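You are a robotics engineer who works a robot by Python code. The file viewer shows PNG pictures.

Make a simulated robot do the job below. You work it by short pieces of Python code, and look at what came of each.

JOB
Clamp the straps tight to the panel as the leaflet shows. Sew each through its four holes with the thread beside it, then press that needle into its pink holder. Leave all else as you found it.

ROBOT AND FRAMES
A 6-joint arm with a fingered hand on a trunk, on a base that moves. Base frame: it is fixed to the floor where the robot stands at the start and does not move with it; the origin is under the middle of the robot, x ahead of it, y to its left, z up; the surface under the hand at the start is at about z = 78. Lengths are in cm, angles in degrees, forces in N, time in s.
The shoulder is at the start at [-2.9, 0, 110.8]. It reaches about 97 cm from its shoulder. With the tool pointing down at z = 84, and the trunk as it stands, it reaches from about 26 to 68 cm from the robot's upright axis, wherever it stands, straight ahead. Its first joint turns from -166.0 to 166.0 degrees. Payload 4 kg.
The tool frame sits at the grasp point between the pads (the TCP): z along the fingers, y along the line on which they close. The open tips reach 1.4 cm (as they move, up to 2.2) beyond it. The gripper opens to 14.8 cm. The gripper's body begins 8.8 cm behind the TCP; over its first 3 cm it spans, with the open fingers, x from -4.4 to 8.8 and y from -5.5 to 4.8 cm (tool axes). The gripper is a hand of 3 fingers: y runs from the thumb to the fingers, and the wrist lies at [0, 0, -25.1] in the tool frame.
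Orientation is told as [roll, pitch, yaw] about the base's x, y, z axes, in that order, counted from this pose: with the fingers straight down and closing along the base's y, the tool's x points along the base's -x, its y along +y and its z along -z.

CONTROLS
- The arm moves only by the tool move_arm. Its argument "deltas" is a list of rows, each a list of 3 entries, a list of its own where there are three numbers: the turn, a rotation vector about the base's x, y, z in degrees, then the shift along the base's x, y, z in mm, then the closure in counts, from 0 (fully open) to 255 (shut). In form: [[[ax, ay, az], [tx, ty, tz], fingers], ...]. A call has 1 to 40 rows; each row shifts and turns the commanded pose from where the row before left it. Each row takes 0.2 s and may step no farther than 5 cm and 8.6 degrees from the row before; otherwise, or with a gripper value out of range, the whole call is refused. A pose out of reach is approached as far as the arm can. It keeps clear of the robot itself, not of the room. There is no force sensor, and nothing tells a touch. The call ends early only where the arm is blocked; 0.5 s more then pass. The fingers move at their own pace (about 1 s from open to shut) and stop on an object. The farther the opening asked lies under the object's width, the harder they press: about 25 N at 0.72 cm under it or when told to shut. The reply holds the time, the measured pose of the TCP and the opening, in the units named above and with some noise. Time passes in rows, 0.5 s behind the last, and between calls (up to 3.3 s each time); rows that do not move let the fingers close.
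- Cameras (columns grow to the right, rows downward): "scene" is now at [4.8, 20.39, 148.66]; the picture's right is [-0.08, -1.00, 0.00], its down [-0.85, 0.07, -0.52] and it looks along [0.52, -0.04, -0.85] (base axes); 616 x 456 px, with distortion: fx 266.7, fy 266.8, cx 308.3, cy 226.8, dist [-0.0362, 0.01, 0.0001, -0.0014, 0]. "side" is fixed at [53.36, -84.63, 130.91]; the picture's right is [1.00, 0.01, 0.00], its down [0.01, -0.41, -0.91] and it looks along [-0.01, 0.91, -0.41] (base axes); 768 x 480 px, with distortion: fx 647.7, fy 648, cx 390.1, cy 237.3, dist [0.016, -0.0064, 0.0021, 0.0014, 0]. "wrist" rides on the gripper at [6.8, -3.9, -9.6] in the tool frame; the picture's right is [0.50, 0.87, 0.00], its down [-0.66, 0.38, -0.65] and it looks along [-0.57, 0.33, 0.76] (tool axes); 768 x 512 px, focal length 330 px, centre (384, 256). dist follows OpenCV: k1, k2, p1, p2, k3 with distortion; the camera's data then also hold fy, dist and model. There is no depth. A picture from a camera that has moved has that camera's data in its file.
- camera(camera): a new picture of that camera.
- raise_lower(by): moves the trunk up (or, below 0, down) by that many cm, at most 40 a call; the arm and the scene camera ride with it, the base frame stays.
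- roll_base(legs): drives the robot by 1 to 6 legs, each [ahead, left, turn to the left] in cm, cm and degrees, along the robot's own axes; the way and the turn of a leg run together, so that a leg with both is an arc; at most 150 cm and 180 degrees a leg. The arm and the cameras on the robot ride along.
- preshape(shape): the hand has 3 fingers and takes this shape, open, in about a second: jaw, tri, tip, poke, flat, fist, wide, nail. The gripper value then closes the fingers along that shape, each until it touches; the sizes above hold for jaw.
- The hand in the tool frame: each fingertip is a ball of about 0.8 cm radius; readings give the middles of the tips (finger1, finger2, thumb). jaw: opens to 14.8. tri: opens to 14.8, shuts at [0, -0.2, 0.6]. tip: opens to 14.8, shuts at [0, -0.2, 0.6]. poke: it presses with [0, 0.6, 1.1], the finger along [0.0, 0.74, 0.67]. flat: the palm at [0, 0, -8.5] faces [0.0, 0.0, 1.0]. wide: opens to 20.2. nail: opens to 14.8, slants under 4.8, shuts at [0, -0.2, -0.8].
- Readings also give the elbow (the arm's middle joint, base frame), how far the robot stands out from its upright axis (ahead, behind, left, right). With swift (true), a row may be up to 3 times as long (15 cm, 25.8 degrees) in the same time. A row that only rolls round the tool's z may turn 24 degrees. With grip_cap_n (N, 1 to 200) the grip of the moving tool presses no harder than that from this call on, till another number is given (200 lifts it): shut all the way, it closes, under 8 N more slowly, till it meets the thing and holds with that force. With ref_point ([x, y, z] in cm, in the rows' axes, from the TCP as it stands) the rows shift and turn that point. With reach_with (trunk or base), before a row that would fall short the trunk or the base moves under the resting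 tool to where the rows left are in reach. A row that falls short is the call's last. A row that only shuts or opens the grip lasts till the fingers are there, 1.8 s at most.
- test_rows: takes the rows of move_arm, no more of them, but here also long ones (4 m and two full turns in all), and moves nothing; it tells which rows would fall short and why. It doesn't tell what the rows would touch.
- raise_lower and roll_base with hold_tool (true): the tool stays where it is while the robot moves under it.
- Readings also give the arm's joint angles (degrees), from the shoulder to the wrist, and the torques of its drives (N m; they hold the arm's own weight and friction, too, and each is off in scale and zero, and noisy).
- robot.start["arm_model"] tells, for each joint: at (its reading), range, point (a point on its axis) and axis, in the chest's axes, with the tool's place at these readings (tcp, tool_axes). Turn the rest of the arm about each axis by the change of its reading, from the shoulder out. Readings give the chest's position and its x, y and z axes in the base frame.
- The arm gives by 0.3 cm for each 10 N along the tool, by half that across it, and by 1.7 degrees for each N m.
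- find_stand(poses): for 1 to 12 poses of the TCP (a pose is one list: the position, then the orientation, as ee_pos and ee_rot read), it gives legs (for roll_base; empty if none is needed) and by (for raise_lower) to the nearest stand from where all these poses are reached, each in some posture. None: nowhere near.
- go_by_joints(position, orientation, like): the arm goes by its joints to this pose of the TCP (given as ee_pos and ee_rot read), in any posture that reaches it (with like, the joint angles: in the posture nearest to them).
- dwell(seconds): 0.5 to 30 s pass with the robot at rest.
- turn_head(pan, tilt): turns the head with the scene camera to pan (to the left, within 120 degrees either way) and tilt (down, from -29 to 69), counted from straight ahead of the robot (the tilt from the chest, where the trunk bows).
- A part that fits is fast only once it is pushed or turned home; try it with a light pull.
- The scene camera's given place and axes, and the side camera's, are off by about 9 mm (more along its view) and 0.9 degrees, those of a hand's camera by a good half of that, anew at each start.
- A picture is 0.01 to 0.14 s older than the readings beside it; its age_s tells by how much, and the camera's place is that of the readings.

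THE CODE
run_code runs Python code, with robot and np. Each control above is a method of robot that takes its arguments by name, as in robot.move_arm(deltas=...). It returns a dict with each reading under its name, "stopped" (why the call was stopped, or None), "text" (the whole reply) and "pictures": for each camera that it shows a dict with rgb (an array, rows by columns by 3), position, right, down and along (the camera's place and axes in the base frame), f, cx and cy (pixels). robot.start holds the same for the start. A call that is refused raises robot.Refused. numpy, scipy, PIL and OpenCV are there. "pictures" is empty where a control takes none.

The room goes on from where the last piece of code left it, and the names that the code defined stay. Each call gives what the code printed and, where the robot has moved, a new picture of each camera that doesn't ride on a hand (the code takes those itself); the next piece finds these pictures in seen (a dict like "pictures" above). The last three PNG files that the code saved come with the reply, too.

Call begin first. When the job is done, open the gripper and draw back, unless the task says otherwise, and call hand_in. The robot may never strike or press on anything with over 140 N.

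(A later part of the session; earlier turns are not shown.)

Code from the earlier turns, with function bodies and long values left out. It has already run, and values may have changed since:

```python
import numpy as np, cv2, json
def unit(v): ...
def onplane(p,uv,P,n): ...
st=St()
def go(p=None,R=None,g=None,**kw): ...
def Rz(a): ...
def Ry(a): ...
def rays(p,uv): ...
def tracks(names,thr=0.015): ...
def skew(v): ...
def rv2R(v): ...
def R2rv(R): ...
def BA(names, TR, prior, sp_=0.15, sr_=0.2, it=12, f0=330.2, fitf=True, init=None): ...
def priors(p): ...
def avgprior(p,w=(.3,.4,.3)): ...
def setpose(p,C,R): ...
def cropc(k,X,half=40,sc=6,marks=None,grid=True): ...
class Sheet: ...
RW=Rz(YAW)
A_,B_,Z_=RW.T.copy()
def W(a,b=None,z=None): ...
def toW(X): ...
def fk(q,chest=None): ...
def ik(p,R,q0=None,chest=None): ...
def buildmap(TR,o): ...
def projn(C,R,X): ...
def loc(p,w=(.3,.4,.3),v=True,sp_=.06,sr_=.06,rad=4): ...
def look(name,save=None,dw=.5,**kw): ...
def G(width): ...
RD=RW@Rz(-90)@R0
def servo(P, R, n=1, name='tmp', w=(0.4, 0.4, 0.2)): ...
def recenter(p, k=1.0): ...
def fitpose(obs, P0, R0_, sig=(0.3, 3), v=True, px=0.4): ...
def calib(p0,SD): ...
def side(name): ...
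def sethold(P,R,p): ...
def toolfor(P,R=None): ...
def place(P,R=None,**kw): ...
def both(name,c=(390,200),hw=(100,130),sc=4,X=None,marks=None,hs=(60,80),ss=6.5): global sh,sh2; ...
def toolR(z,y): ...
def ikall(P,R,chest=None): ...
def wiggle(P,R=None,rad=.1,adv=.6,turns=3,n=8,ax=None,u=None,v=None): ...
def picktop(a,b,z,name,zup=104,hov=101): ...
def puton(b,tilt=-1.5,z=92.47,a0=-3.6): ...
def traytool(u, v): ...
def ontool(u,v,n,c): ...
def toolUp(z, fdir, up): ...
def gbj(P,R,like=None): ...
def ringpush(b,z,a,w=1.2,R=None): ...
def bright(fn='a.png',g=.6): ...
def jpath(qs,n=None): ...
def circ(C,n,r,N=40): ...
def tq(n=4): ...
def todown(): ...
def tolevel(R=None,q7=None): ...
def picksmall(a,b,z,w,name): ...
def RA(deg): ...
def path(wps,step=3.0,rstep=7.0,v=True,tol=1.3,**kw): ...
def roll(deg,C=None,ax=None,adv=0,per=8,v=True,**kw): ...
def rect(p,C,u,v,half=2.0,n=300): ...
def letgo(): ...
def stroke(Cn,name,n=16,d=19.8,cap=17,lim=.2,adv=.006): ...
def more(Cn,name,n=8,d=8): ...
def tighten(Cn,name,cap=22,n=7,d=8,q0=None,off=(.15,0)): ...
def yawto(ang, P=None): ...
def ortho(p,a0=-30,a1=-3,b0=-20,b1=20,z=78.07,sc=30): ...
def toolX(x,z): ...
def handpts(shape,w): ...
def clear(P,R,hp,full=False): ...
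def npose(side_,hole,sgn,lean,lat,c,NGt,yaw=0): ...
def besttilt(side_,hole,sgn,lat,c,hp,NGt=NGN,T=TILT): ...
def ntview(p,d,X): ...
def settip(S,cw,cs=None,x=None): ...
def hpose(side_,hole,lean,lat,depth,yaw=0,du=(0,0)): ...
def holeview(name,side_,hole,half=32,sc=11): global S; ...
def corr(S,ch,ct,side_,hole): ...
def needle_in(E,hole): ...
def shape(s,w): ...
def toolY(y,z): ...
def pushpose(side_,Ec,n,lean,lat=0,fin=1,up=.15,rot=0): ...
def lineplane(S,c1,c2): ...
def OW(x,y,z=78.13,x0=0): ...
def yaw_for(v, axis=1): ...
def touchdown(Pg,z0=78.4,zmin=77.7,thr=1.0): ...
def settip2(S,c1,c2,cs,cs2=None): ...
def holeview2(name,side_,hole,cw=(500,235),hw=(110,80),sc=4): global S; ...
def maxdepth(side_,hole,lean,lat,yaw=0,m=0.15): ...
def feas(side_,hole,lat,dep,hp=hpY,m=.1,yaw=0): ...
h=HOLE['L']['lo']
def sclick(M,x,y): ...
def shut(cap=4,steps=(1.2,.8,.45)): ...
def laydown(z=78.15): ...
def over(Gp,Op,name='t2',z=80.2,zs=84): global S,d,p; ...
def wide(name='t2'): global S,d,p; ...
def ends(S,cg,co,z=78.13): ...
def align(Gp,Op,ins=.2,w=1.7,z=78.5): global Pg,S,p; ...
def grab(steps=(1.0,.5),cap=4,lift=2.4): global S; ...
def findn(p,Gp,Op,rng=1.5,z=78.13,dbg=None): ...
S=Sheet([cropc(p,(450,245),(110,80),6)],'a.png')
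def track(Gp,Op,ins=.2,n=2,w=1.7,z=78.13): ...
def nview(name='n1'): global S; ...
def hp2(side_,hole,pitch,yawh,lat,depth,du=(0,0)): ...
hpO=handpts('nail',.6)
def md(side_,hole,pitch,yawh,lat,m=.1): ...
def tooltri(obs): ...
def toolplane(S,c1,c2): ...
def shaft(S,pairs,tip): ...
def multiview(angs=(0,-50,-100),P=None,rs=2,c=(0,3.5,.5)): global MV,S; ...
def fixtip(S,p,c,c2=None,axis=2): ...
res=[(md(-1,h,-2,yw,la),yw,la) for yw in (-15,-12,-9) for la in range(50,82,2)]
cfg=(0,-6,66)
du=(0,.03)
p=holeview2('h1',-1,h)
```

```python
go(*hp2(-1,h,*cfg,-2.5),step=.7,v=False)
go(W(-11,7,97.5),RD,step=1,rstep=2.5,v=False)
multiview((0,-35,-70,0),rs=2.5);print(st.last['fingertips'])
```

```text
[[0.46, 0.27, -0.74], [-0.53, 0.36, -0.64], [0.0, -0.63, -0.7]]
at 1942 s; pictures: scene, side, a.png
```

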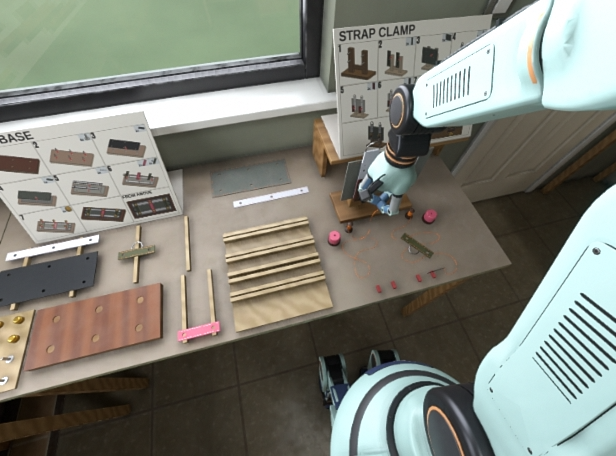

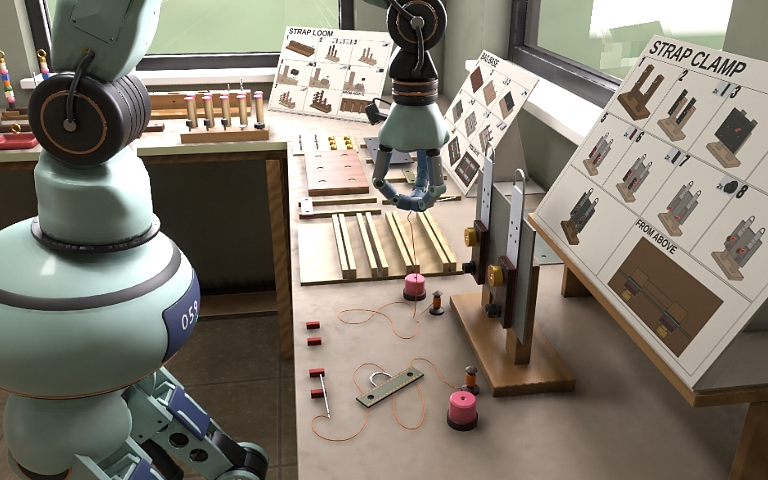

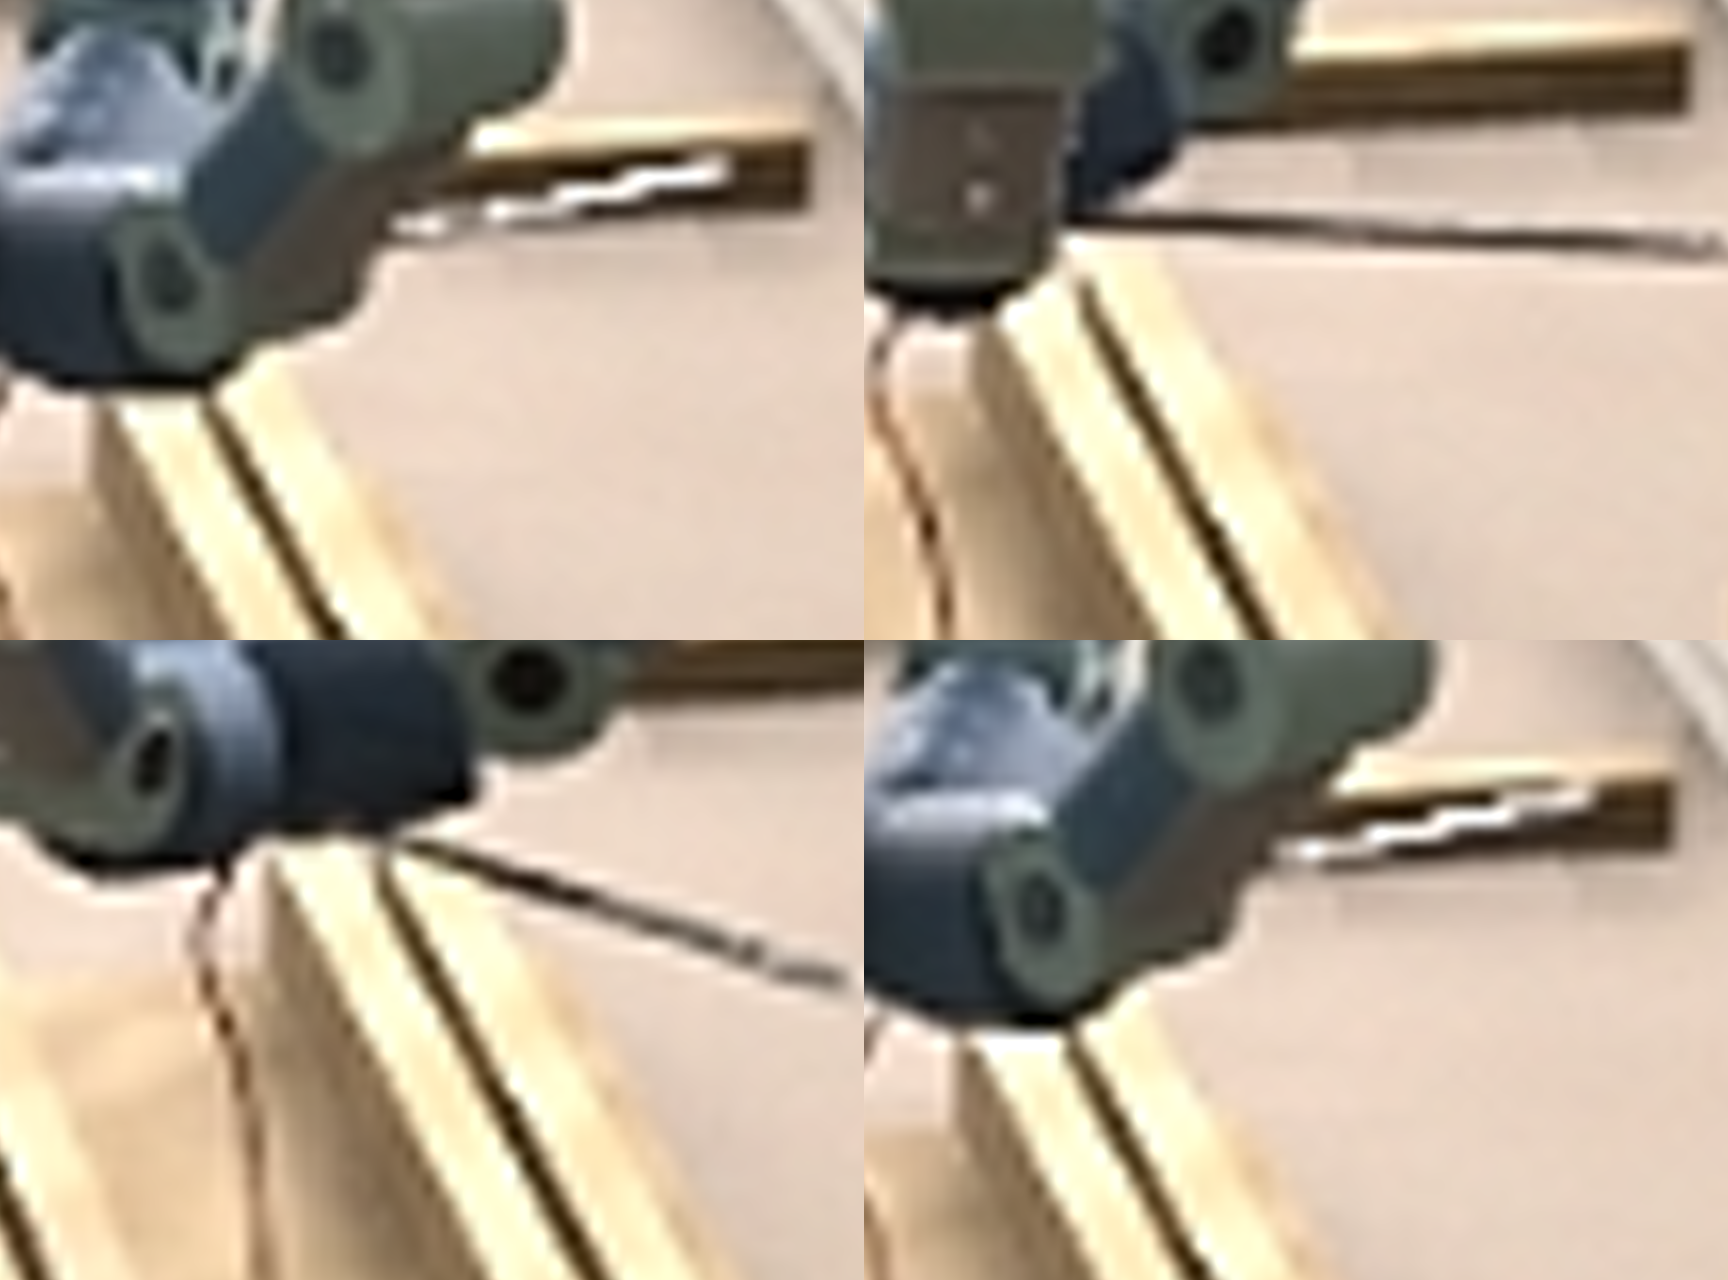

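```python
X,e=tooltri([S(735,168),S(1724,247),S(852,981),S(1600,798)]);print(X,e)
dd=shaft(S,[((400,230),(735,168)),((1080,216),(1724,247)),((400,843),(852,981))],X);print(dd,X-dd*7.15,np.degrees(np.arcsin(dd[[0,2]])))
st.nt=X.copy();st.ng=np.array([.1,-.15,-.15])
cfg=(0,-8,0)
go(*hp2(-1,h,*cfg,-2),step=1,rstep=2,v=False)
du=(0,.1)
go(*hp2(-1,h,*cfg,-.25,du=du),step=.4)
p=holeview2('h1',-1,h)
```

```text
[ 1.99  6.71 -0.08] [array([-0.4, -0.1]), array([ 0.5, -0.3]), array([-0.4,  0.2]), array([0.1, 0.3])]
[0.45 0.89 0.06] [-1.25  0.35 -0.5 ] [26.9   3.42]
t1945 pos [58.71 -0.05 97.17] rot [  0.7  -0.1 -87.5] err [-0.05  0.05 -0.2 ] [-0.25 -0.14  0.32] w 0.0 q [-0.2, 14.2, 0.0, 112.0, -0.2, 44.6, -2.3] 
loc n 4 corr [-0.03 -0.   -0.08  0.02 -0.05  0.06] tool W [-8.06  5.89 97.21] vs cmd [-0.09  0.05 -0.16] [-0.2  -0.12  0.26]
tip W [-1.16  7.03 97.37] hole [-0.82  7.05 97.42] 0.0 [[0.46, 0.27, -0.74], [-0.53, 0.36, -0.64], [0.0, -0.63, -0.7]]
at 1945 s; pictures: scene, side, a.png
```

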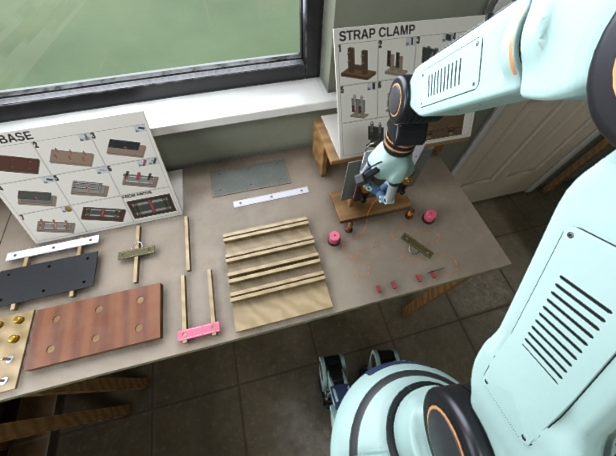

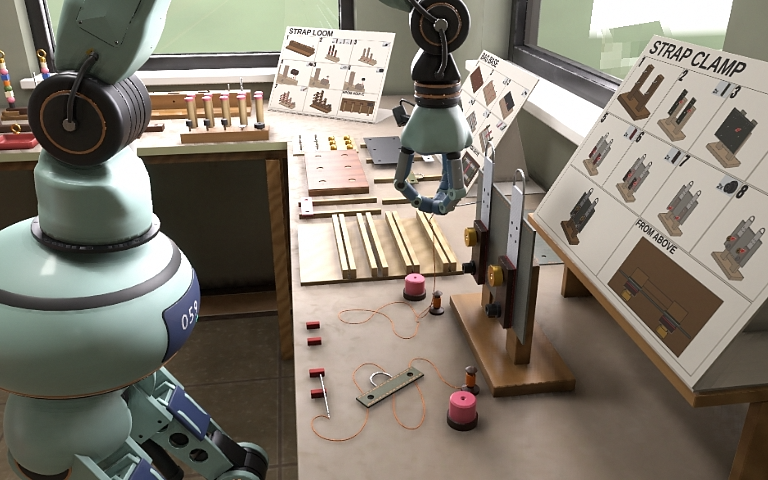

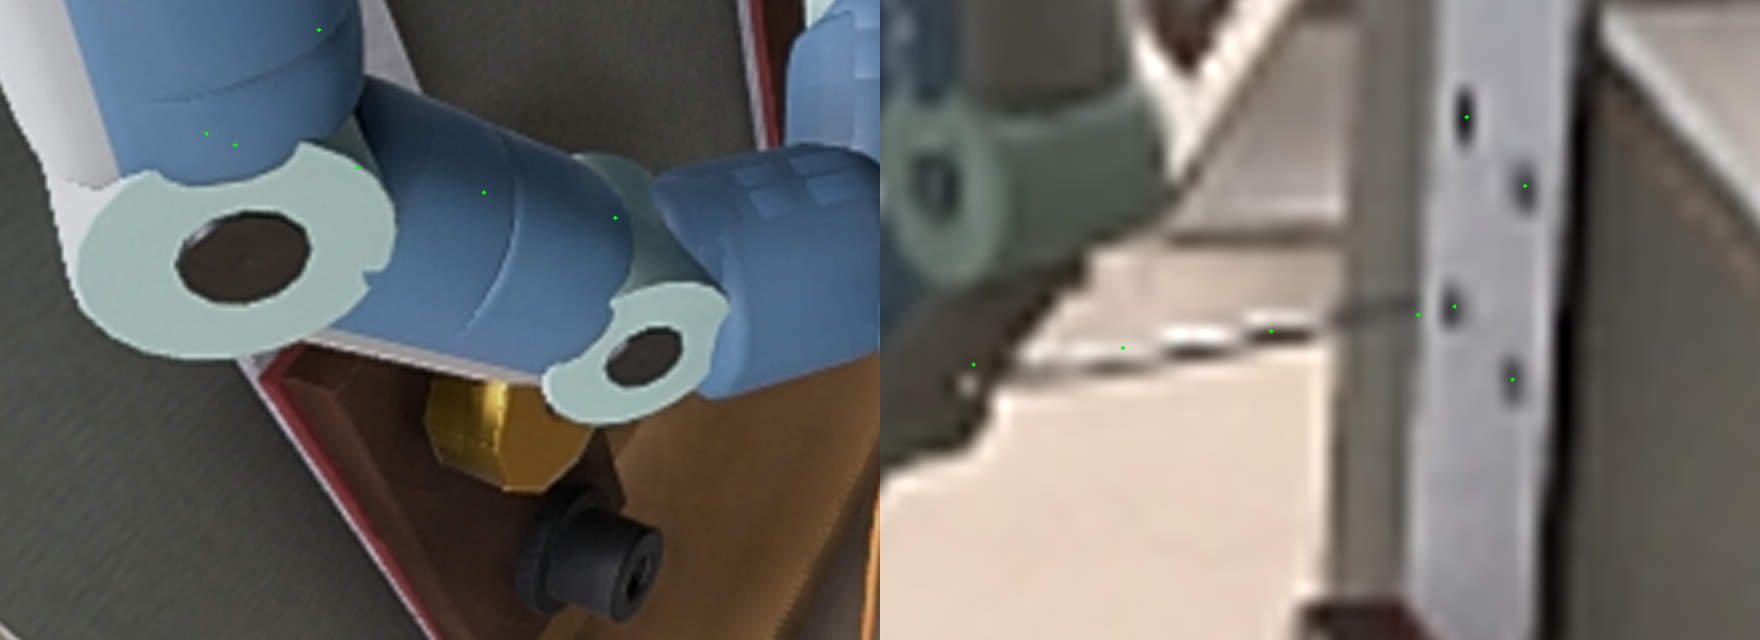

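```python
du=(0,.06)
go(*hp2(-1,h,*cfg,-.25,du=du),v=False);t0=tq(2)
go(*hp2(-1,h,*cfg,.45,du=du),step=.12);print(tq(2)-t0)
p=holeview2('h1',-1,h)
```

```text
t1948 pos [59.11  0.04 97.08] rot [  0.5  -0.1 -87.6] err [-0.32 -0.07 -0.25] [-0.26  0.06  0.22] w 0.0 q [-0.4, 15.0, 0.0, 110.8, -0.2, 45.2, -2.0] 
[-1.25 -1.19 -0.05 -4.77  0.37 -1.77 -0.  ]
loc n 3 corr [-0.05 -0.01 -0.01 -0.01 -0.    0.02] tool W [-7.56  5.97 97.21] vs cmd [-0.28  0.03 -0.12] [-0.18  0.05  0.18]
tip W [-0.66  7.1  97.35] hole [-0.82  7.05 97.42] 0.0 [[0.42, 0.08, -0.8], [-0.49, 0.15, -0.66], [0.0, -0.68, -0.59]]
at 1950 s; pictures: scene, side, a.png
```

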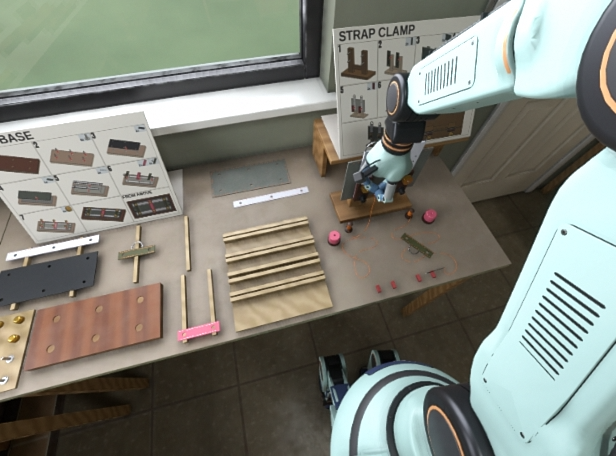

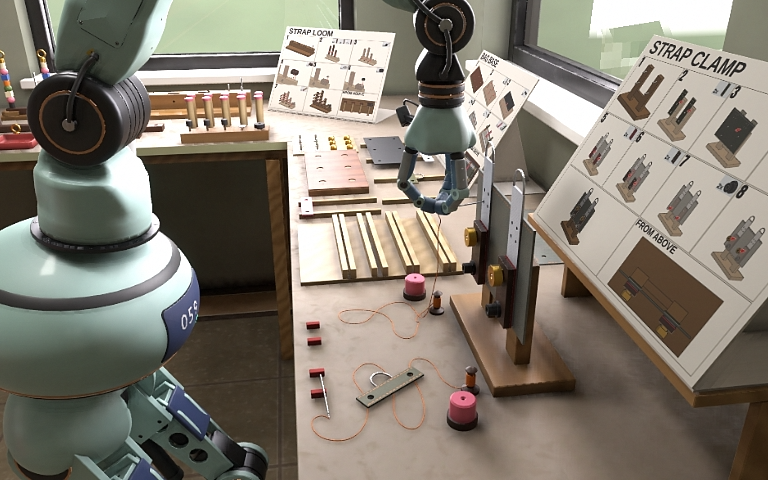

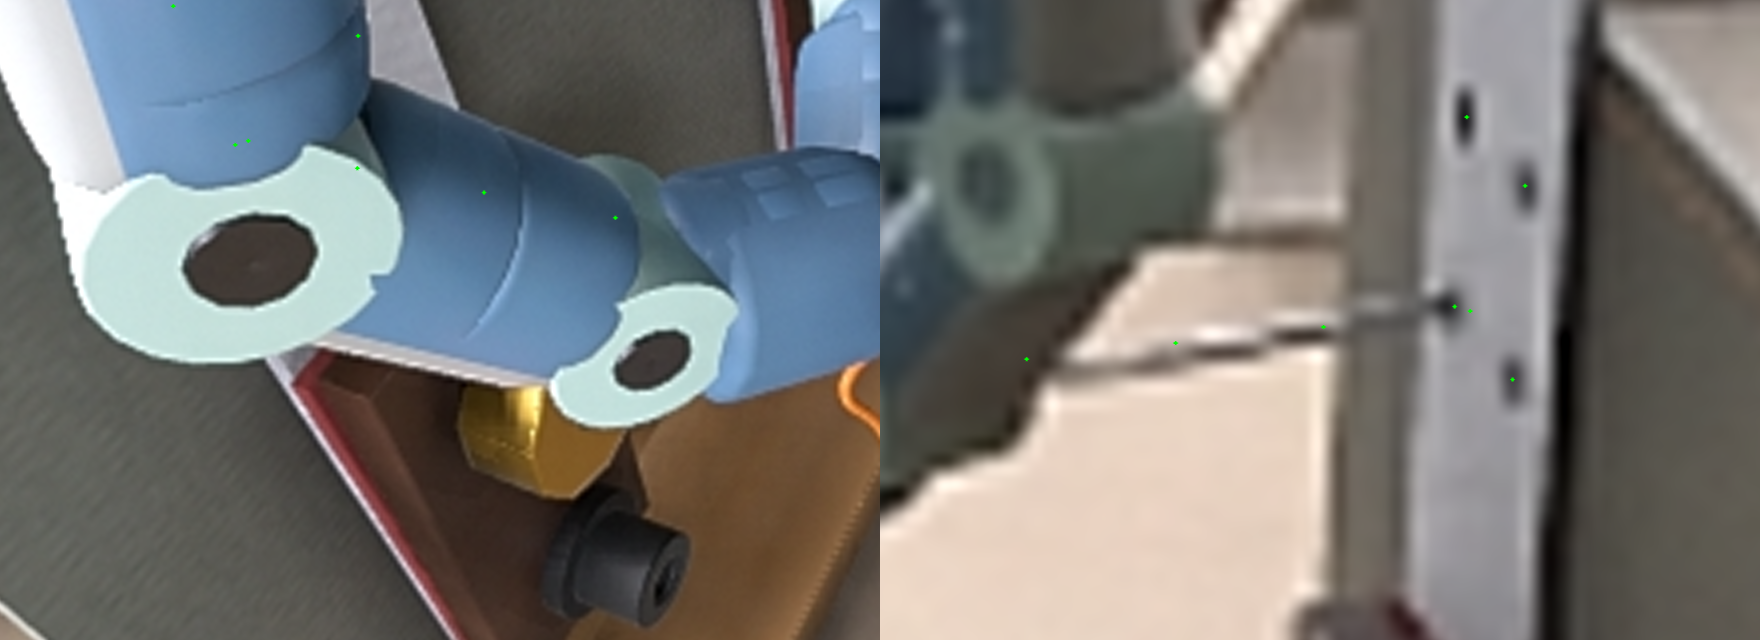

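```python
def probe(side_,hole,cfg,dus,d0=-.25,d1=.4):
    for du in dus:
        go(*hp2(side_,hole,*cfg,d0,du=du),step=.25,v=False);t0=tq(1);ok=True
        for dep in (.1,.25,d1,d1+.25):
            go(*hp2(side_,hole,*cfg,dep,du=du),step=.15,v=False);t=np.array(st.last['joint torques'])-t0
            f=np.hypot(t[5],t[4]*.5)/.25
            if f>1.6: ok=False;break
        print('du',du,'depth',dep,'F %.1f'%f,np.round(t,2))
        if ok: return du
        go(*hp2(side_,hole,*cfg,d0,du=du),step=.25,v=False)
    return None
go(*hp2(-1,h,*cfg,-.25,du=du),step=.2,v=False)
du=probe(-1,h,cfg,[(-.24,.16)])
p=holeview2('h1',-1,h)
```

```text
du (-0.24, 0.16) depth 0.65 F 0.2 [ 0.4   0.21 -0.2  -0.44  0.04  0.04  0.02]
loc n 6 corr [-0.    0.05 -0.11  0.01  0.    0.11] tool W [-7.16  5.83 97.22] vs cmd [-0.08  0.11 -0.21] [-0.23 -0.18  0.25]
tip W [-0.26  6.97 97.38] hole [-0.82  7.05 97.42] 0.0 [[0.39, 0.28, -0.81], [-0.49, 0.15, -0.66], [-0.04, -0.65, -0.7]]
at 1956 s; pictures: scene, side, a.png
```

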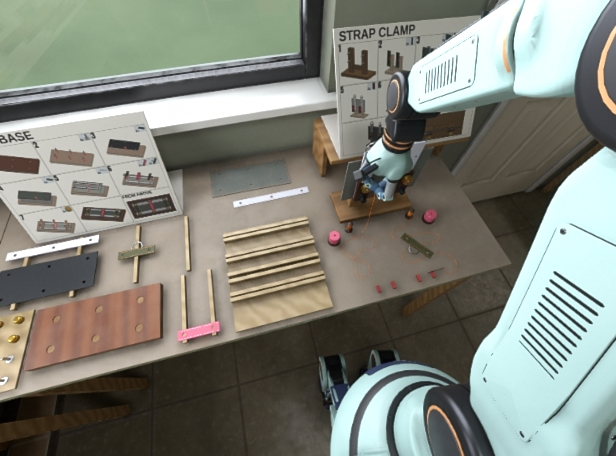

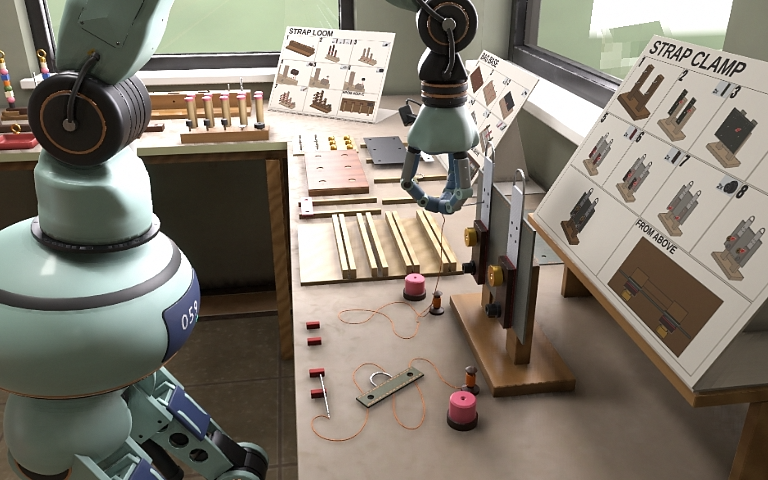

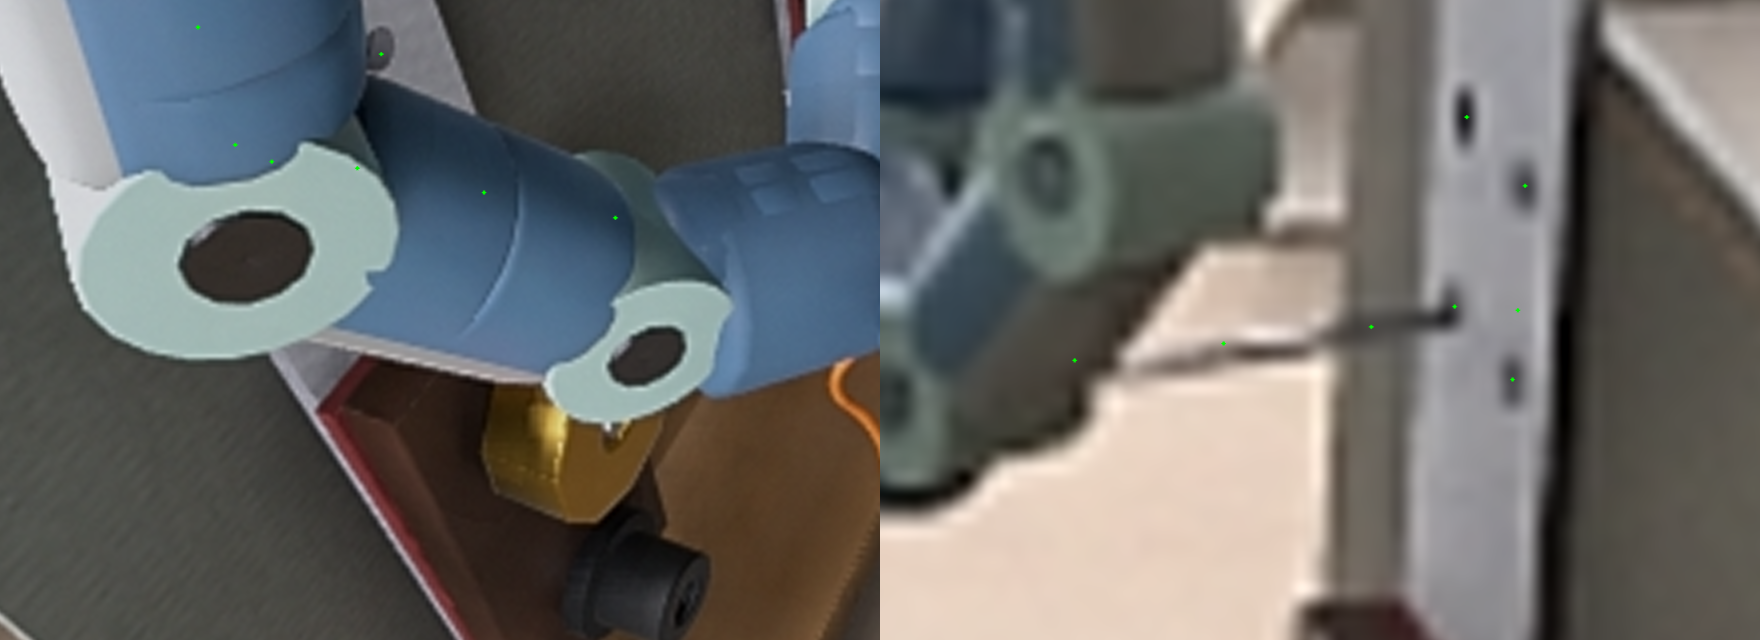

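```python
def epose(side_,hole,c,lean,yaw=0,lat=0,db=0,dz=0,e=None):
    """held end (tool point e) c from the near face; hand leans away by lean, wrist toward +b by lat, turned by yaw about z"""
    e=st.ng if e is None else e
    R=RD if side_<0 else Rz(180)@RD
    R=rv2R(-A_*np.radians(lat))@rv2R(B_*side_*np.radians(lean))@Rz(yaw)@R
    return W((-.82 if side_<0 else .1)+side_*c,hole[0]+db,hole[1]+dz)-R@e,R
st.ng=np.array([0,-.15,-.1])
for c,l,la in [(4.6,5,0),(4,10,0),(3.3,15,0),(2.6,18,0),(2.6,18,10),(2.6,20,0),(2.6,22,0)]:
    P,R=epose(-1,h,c,l,0,la,dz=.3);print(c,l,la,np.round(-R[:,2]@RW,2),np.round(clear(P,R,hpO),2),np.round(clear(P,R,handpts('nail',1.2)),2))
st.ng=np.array([.1,-.15,-.15]);t0=tq(1)
go(*hp2(-1,h,*cfg,2.3,du=(-.2,.2)),step=.25,v=False);print(tq(1)-t0)
st.ng=np.array([0,-.15,-.1])
go(*epose(-1,h,4.5,5,-3,0,db=-.4,dz=.25),step=.15,rstep=1);print(tq(1)-t0)
p=holeview2('h1',-1,h,cw=(480,225))
```

```text
4.6 5 0 [-0.09 -0.    1.  ] 0.67 0.67
4 10 0 [-0.17 -0.    0.98] 1.04 1.04
3.3 15 0 [-0.26 -0.    0.97] 1.08 0.99
2.6 18 0 [-0.31 -0.    0.95] 0.5 0.38
2.6 18 10 [-0.31  0.17  0.94] 0.44 0.34
2.6 20 0 [-0.34 -0.    0.94] 0.56 0.44
2.6 22 0 [-0.37  0.    0.93] 0.62 0.51
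[-0.36 -1.04  0.18 -0.19  0.    0.05  0.  ]
t1961 pos [61.27  1.13 97.41] rot [  5.    0.1 -83.3] err [-0.13 -0.02 -0.17] [-0.16 -0.03  0.14] w 0.0 q [-1.3, 15.0, 0.0, 110.3, 0.5, 41.2, -5.9] 
[-0.06 -0.32  0.37 -0.27  0.    0.04  0.03]
loc n 4 corr [-0.01  0.05  0.    0.02  0.01  0.02] tool W [-5.25  6.7  97.45] vs cmd [-0.09  0.06 -0.14] [-0.08  0.01  0.11]
tip W [ 1.52  8.35 98.11] hole [-0.82  7.05 97.42] 0.0 [[0.39, 0.28, -0.81], [-0.46, 0.26, -0.72], [-0.04, -0.65, -0.7]]
at 1962 s; pictures: scene, side, a.png
```

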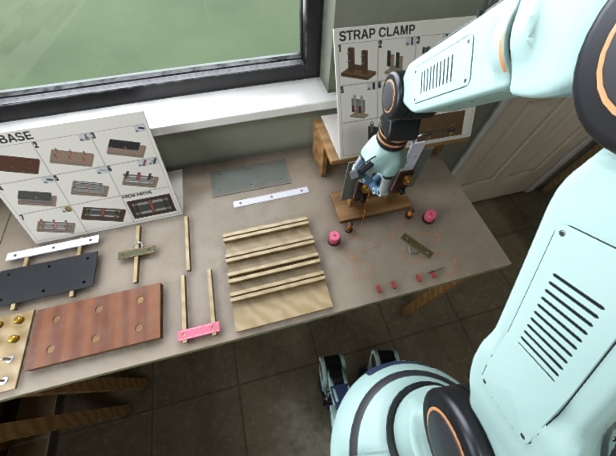

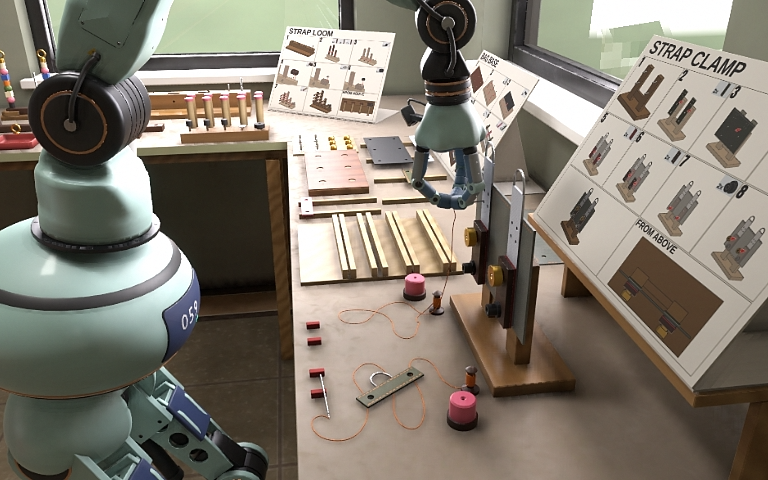

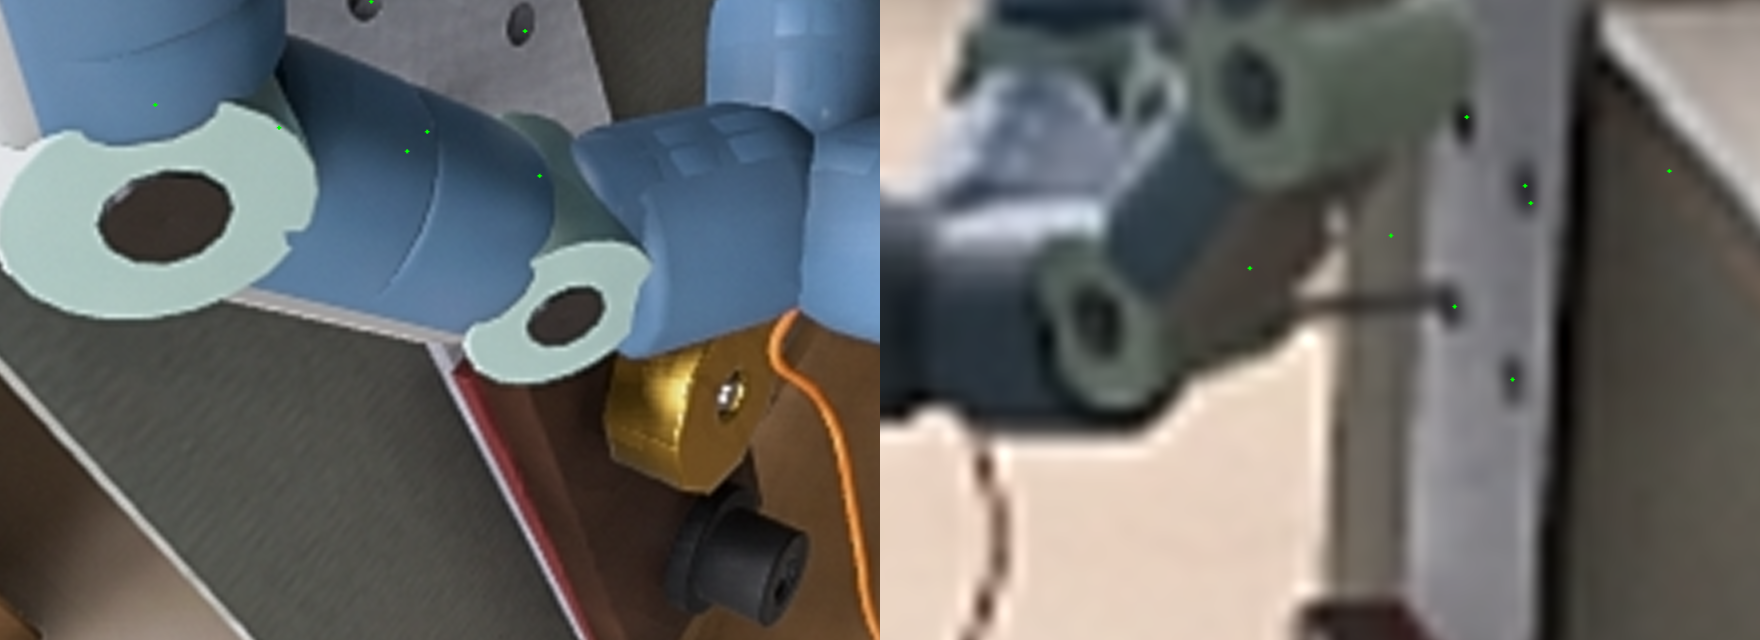

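```python
t0=tq(1)
path([(*epose(-1,h,c,l,yw,0,db=db,dz=.25),None) for c,l,yw,db in [(3.9,9,-1,-.2),(3.2,13,0,-.05),(2.55,17,0,0)]],step=.15,rstep=1);print(tq(1)-t0)
p=holeview2('h1',-1,h,cw=(440,205))
```

```text
t1966 pos [63.03  1.86 97.48] rot [ 17.1  -0.4 -80.2] err [-0.24 -0.02 -0.14] [-0.38 -0.17  0.25] w 0.0 q [-1.3, 12.0, 0.0, 117.3, 4.8, 25.3, -12.8] 
[-0.09  0.42  0.31 -0.46 -0.02 -0.32 -0.07]
loc n 1 corr [-0.    0.01 -0.01 -0.    0.    0.01] tool W [-3.35  7.09 97.53] vs cmd [-0.15  0.04 -0.09] [-0.19 -0.04  0.2 ]
tip W [ 3.04  9.1  99.56] hole [-0.82  7.05 97.42] 0.0 [[0.39, 0.28, -0.81], [-0.59, 0.22, -0.71], [-0.04, -0.65, -0.7]]
at 1967 s; pictures: scene, side, a.png
```

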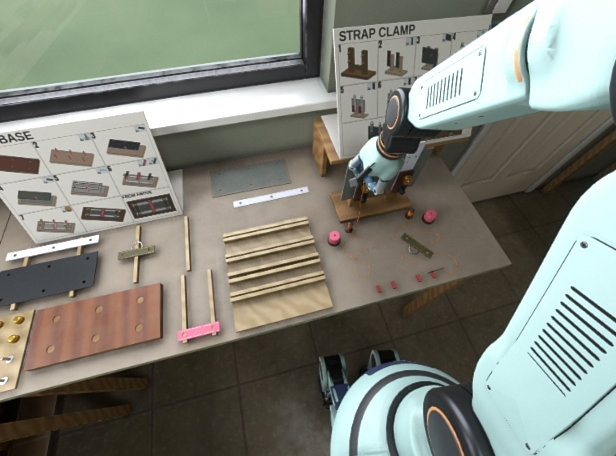

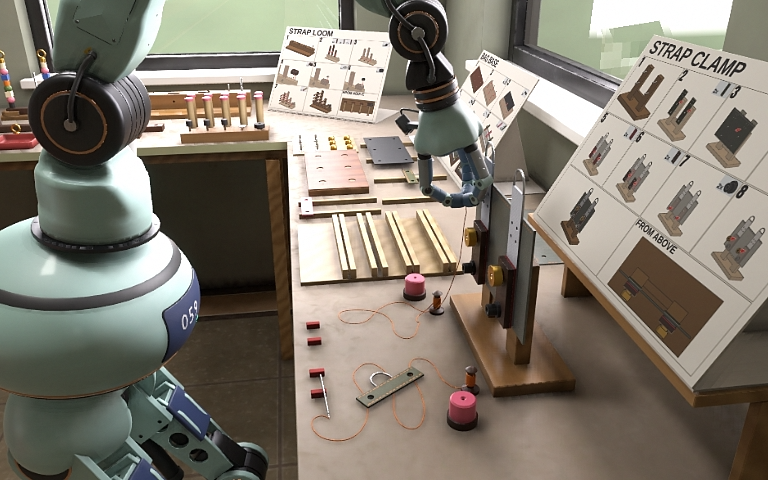

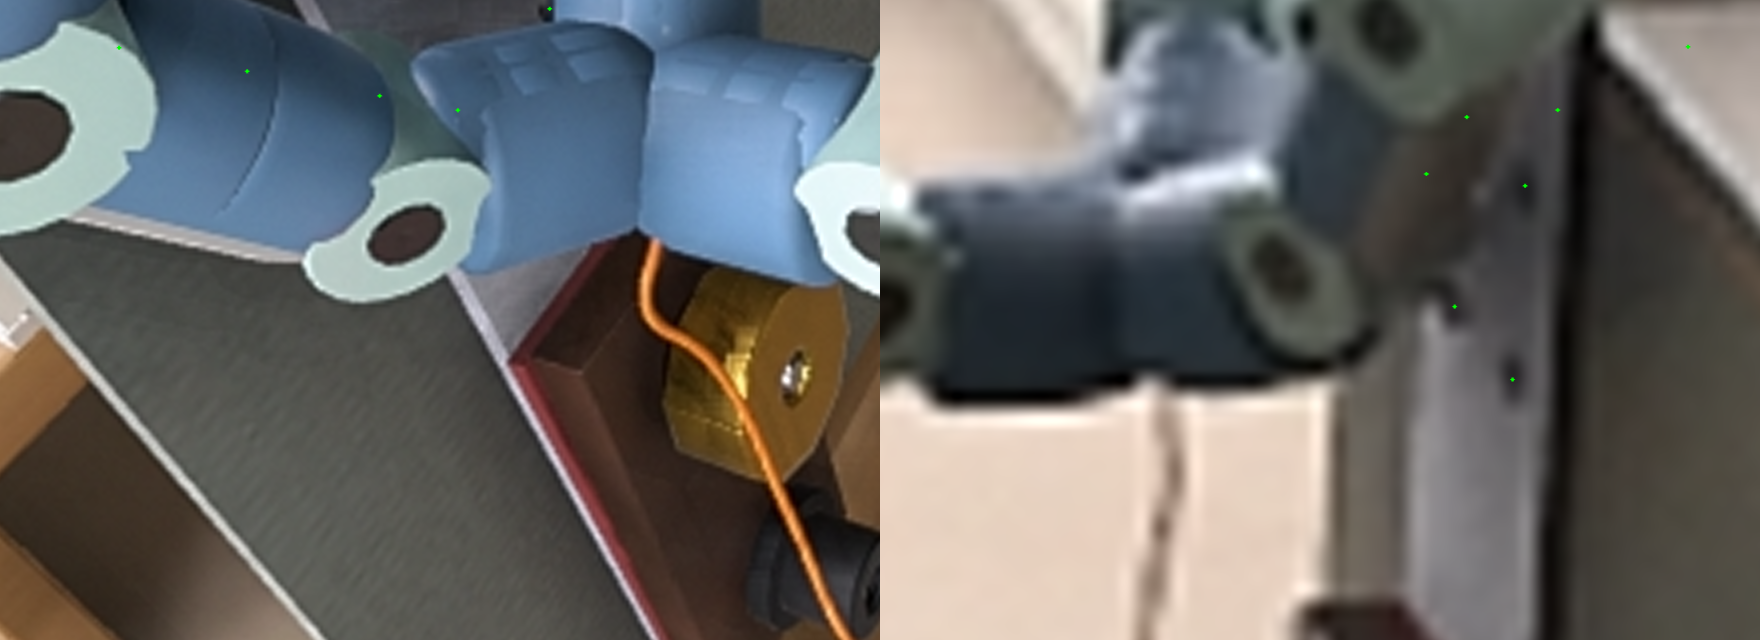

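```python
def sv(c=None,hw=(48,24),sc=9):
    d=side('sv');c=W(0,*h) if c is None else c
    return cropc(d,c,hw,sc)
fr=[sv()]
go(g=G(.45),v=False);fr.append(sv());print(st.last['fingertips'],st.last['grip_width'])
for i in range(4): tq(1);fr.append(sv())
S=Sheet(fr,'a.png',2)
```

```text
[[0.92, 0.57, -0.87], [-0.84, 0.52, -0.78], [-0.04, -1.04, -0.84]] 0.48
at 1971 s; pictures: scene, side, a.png
```

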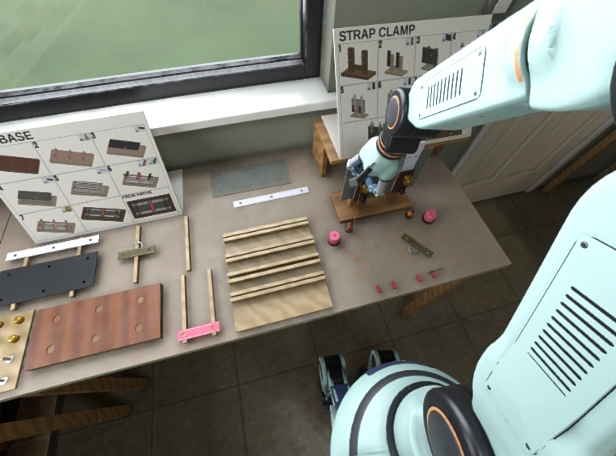

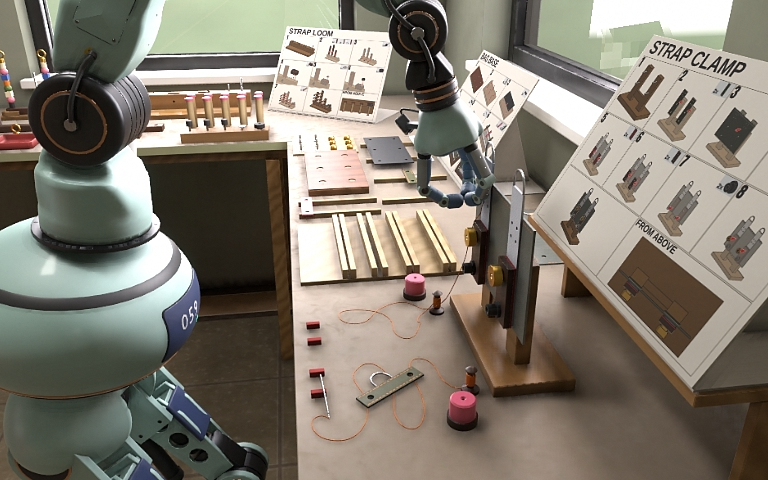

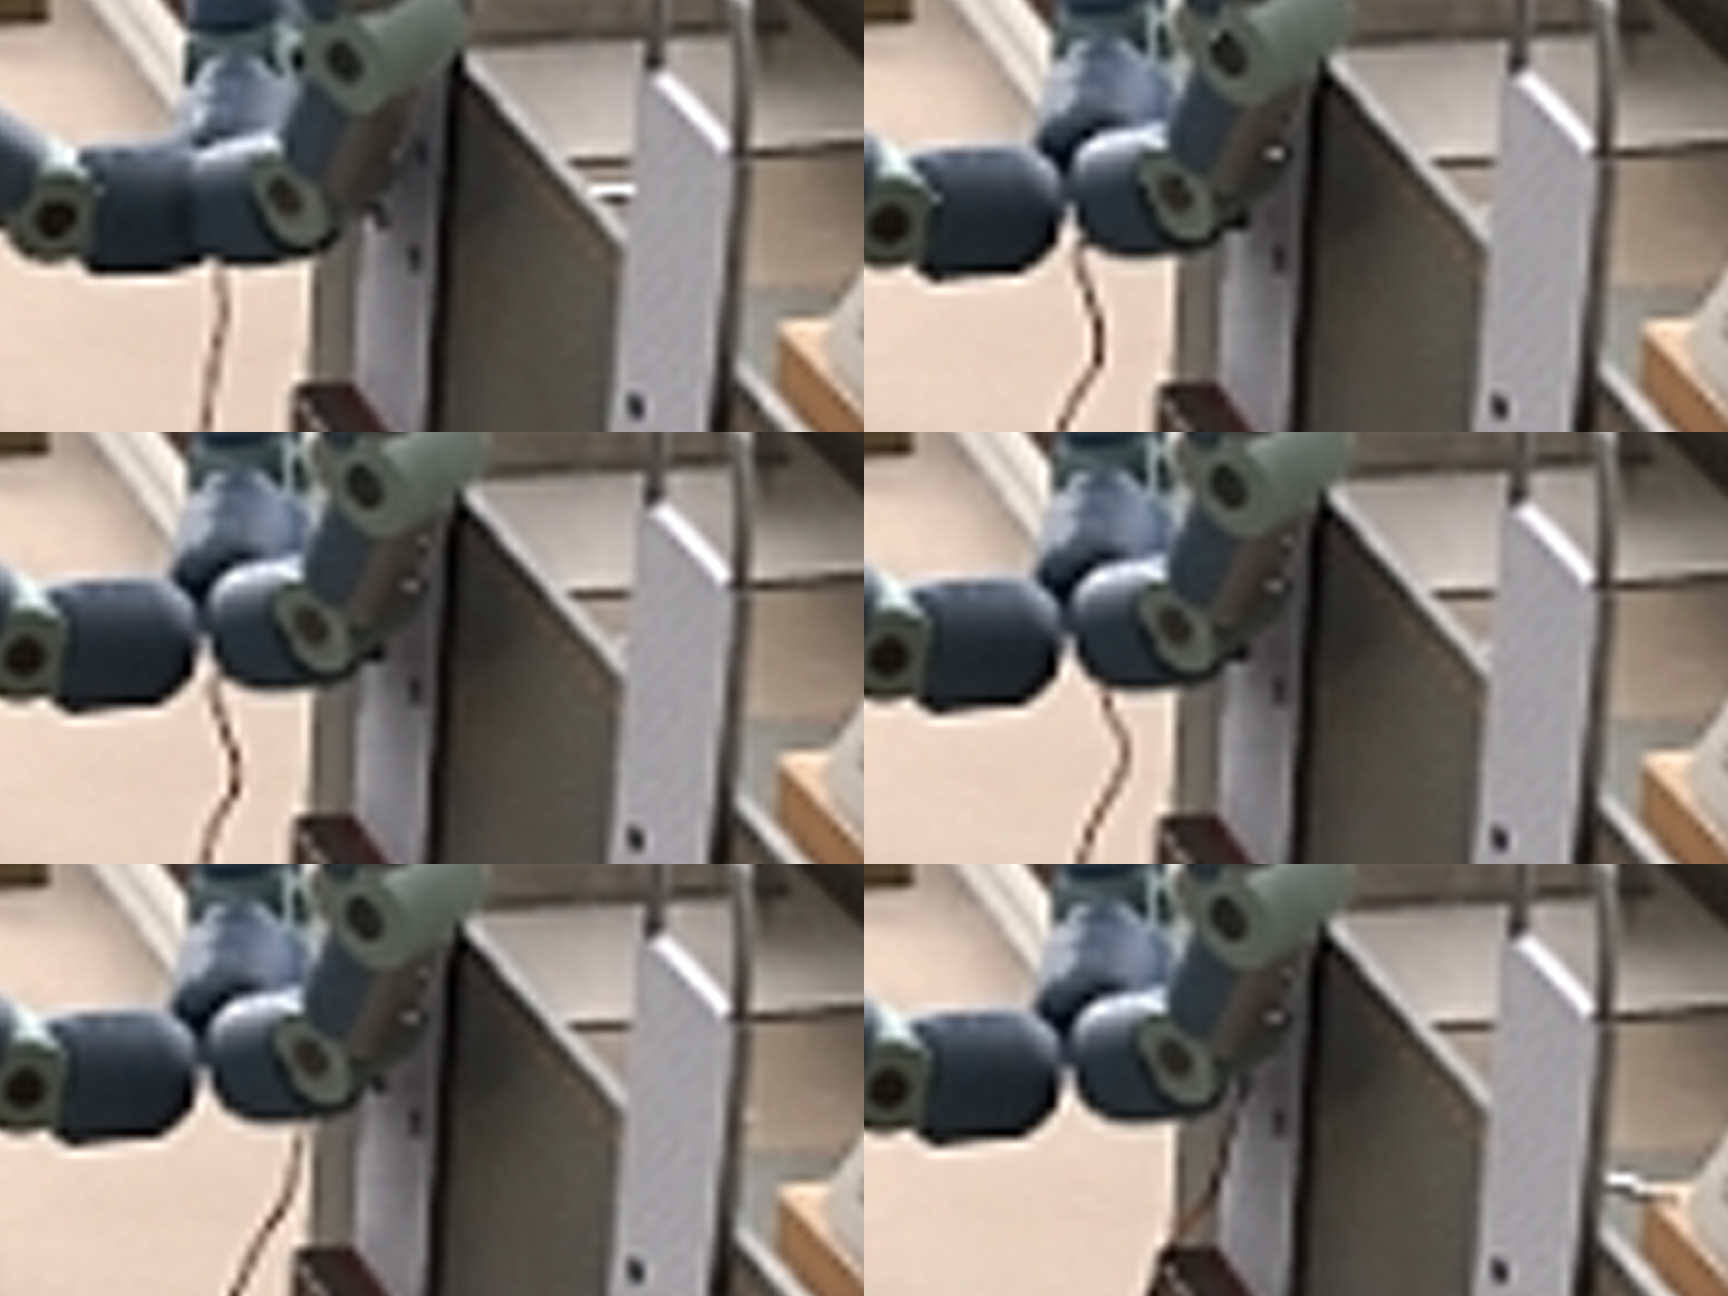

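```python
fr=[sv(W(2,7,94),(48,36),9)]
go(g=G(1.2),v=False);go(st.p-st.R[:,2]*1.5-A_*.6,step=.5,v=False);go(st.p+Z_*2-A_*3,step=1.5,v=False)
fr.append(sv(W(2,7,94),(48,36),9))
go(W(-9,7,110),RD,v=False);go(W(1,9,112),RD,G(2.5),v=False)
p=look('b1');fr.append(sv(W(2,7,94),(48,36),9));fr.append(cropc(p,W(3,7,95),(144,108),3))
S=Sheet(fr,'a.png',2)
```

```text
loc n 28 corr [-0.08  0.04 -0.01  0.02 -0.06  0.02] tool W [  0.8    9.2  111.89] vs cmd [-0.2   0.2  -0.11] [-0.19 -0.18  0.27]
at 1982 s; pictures: scene, side, a.png
```

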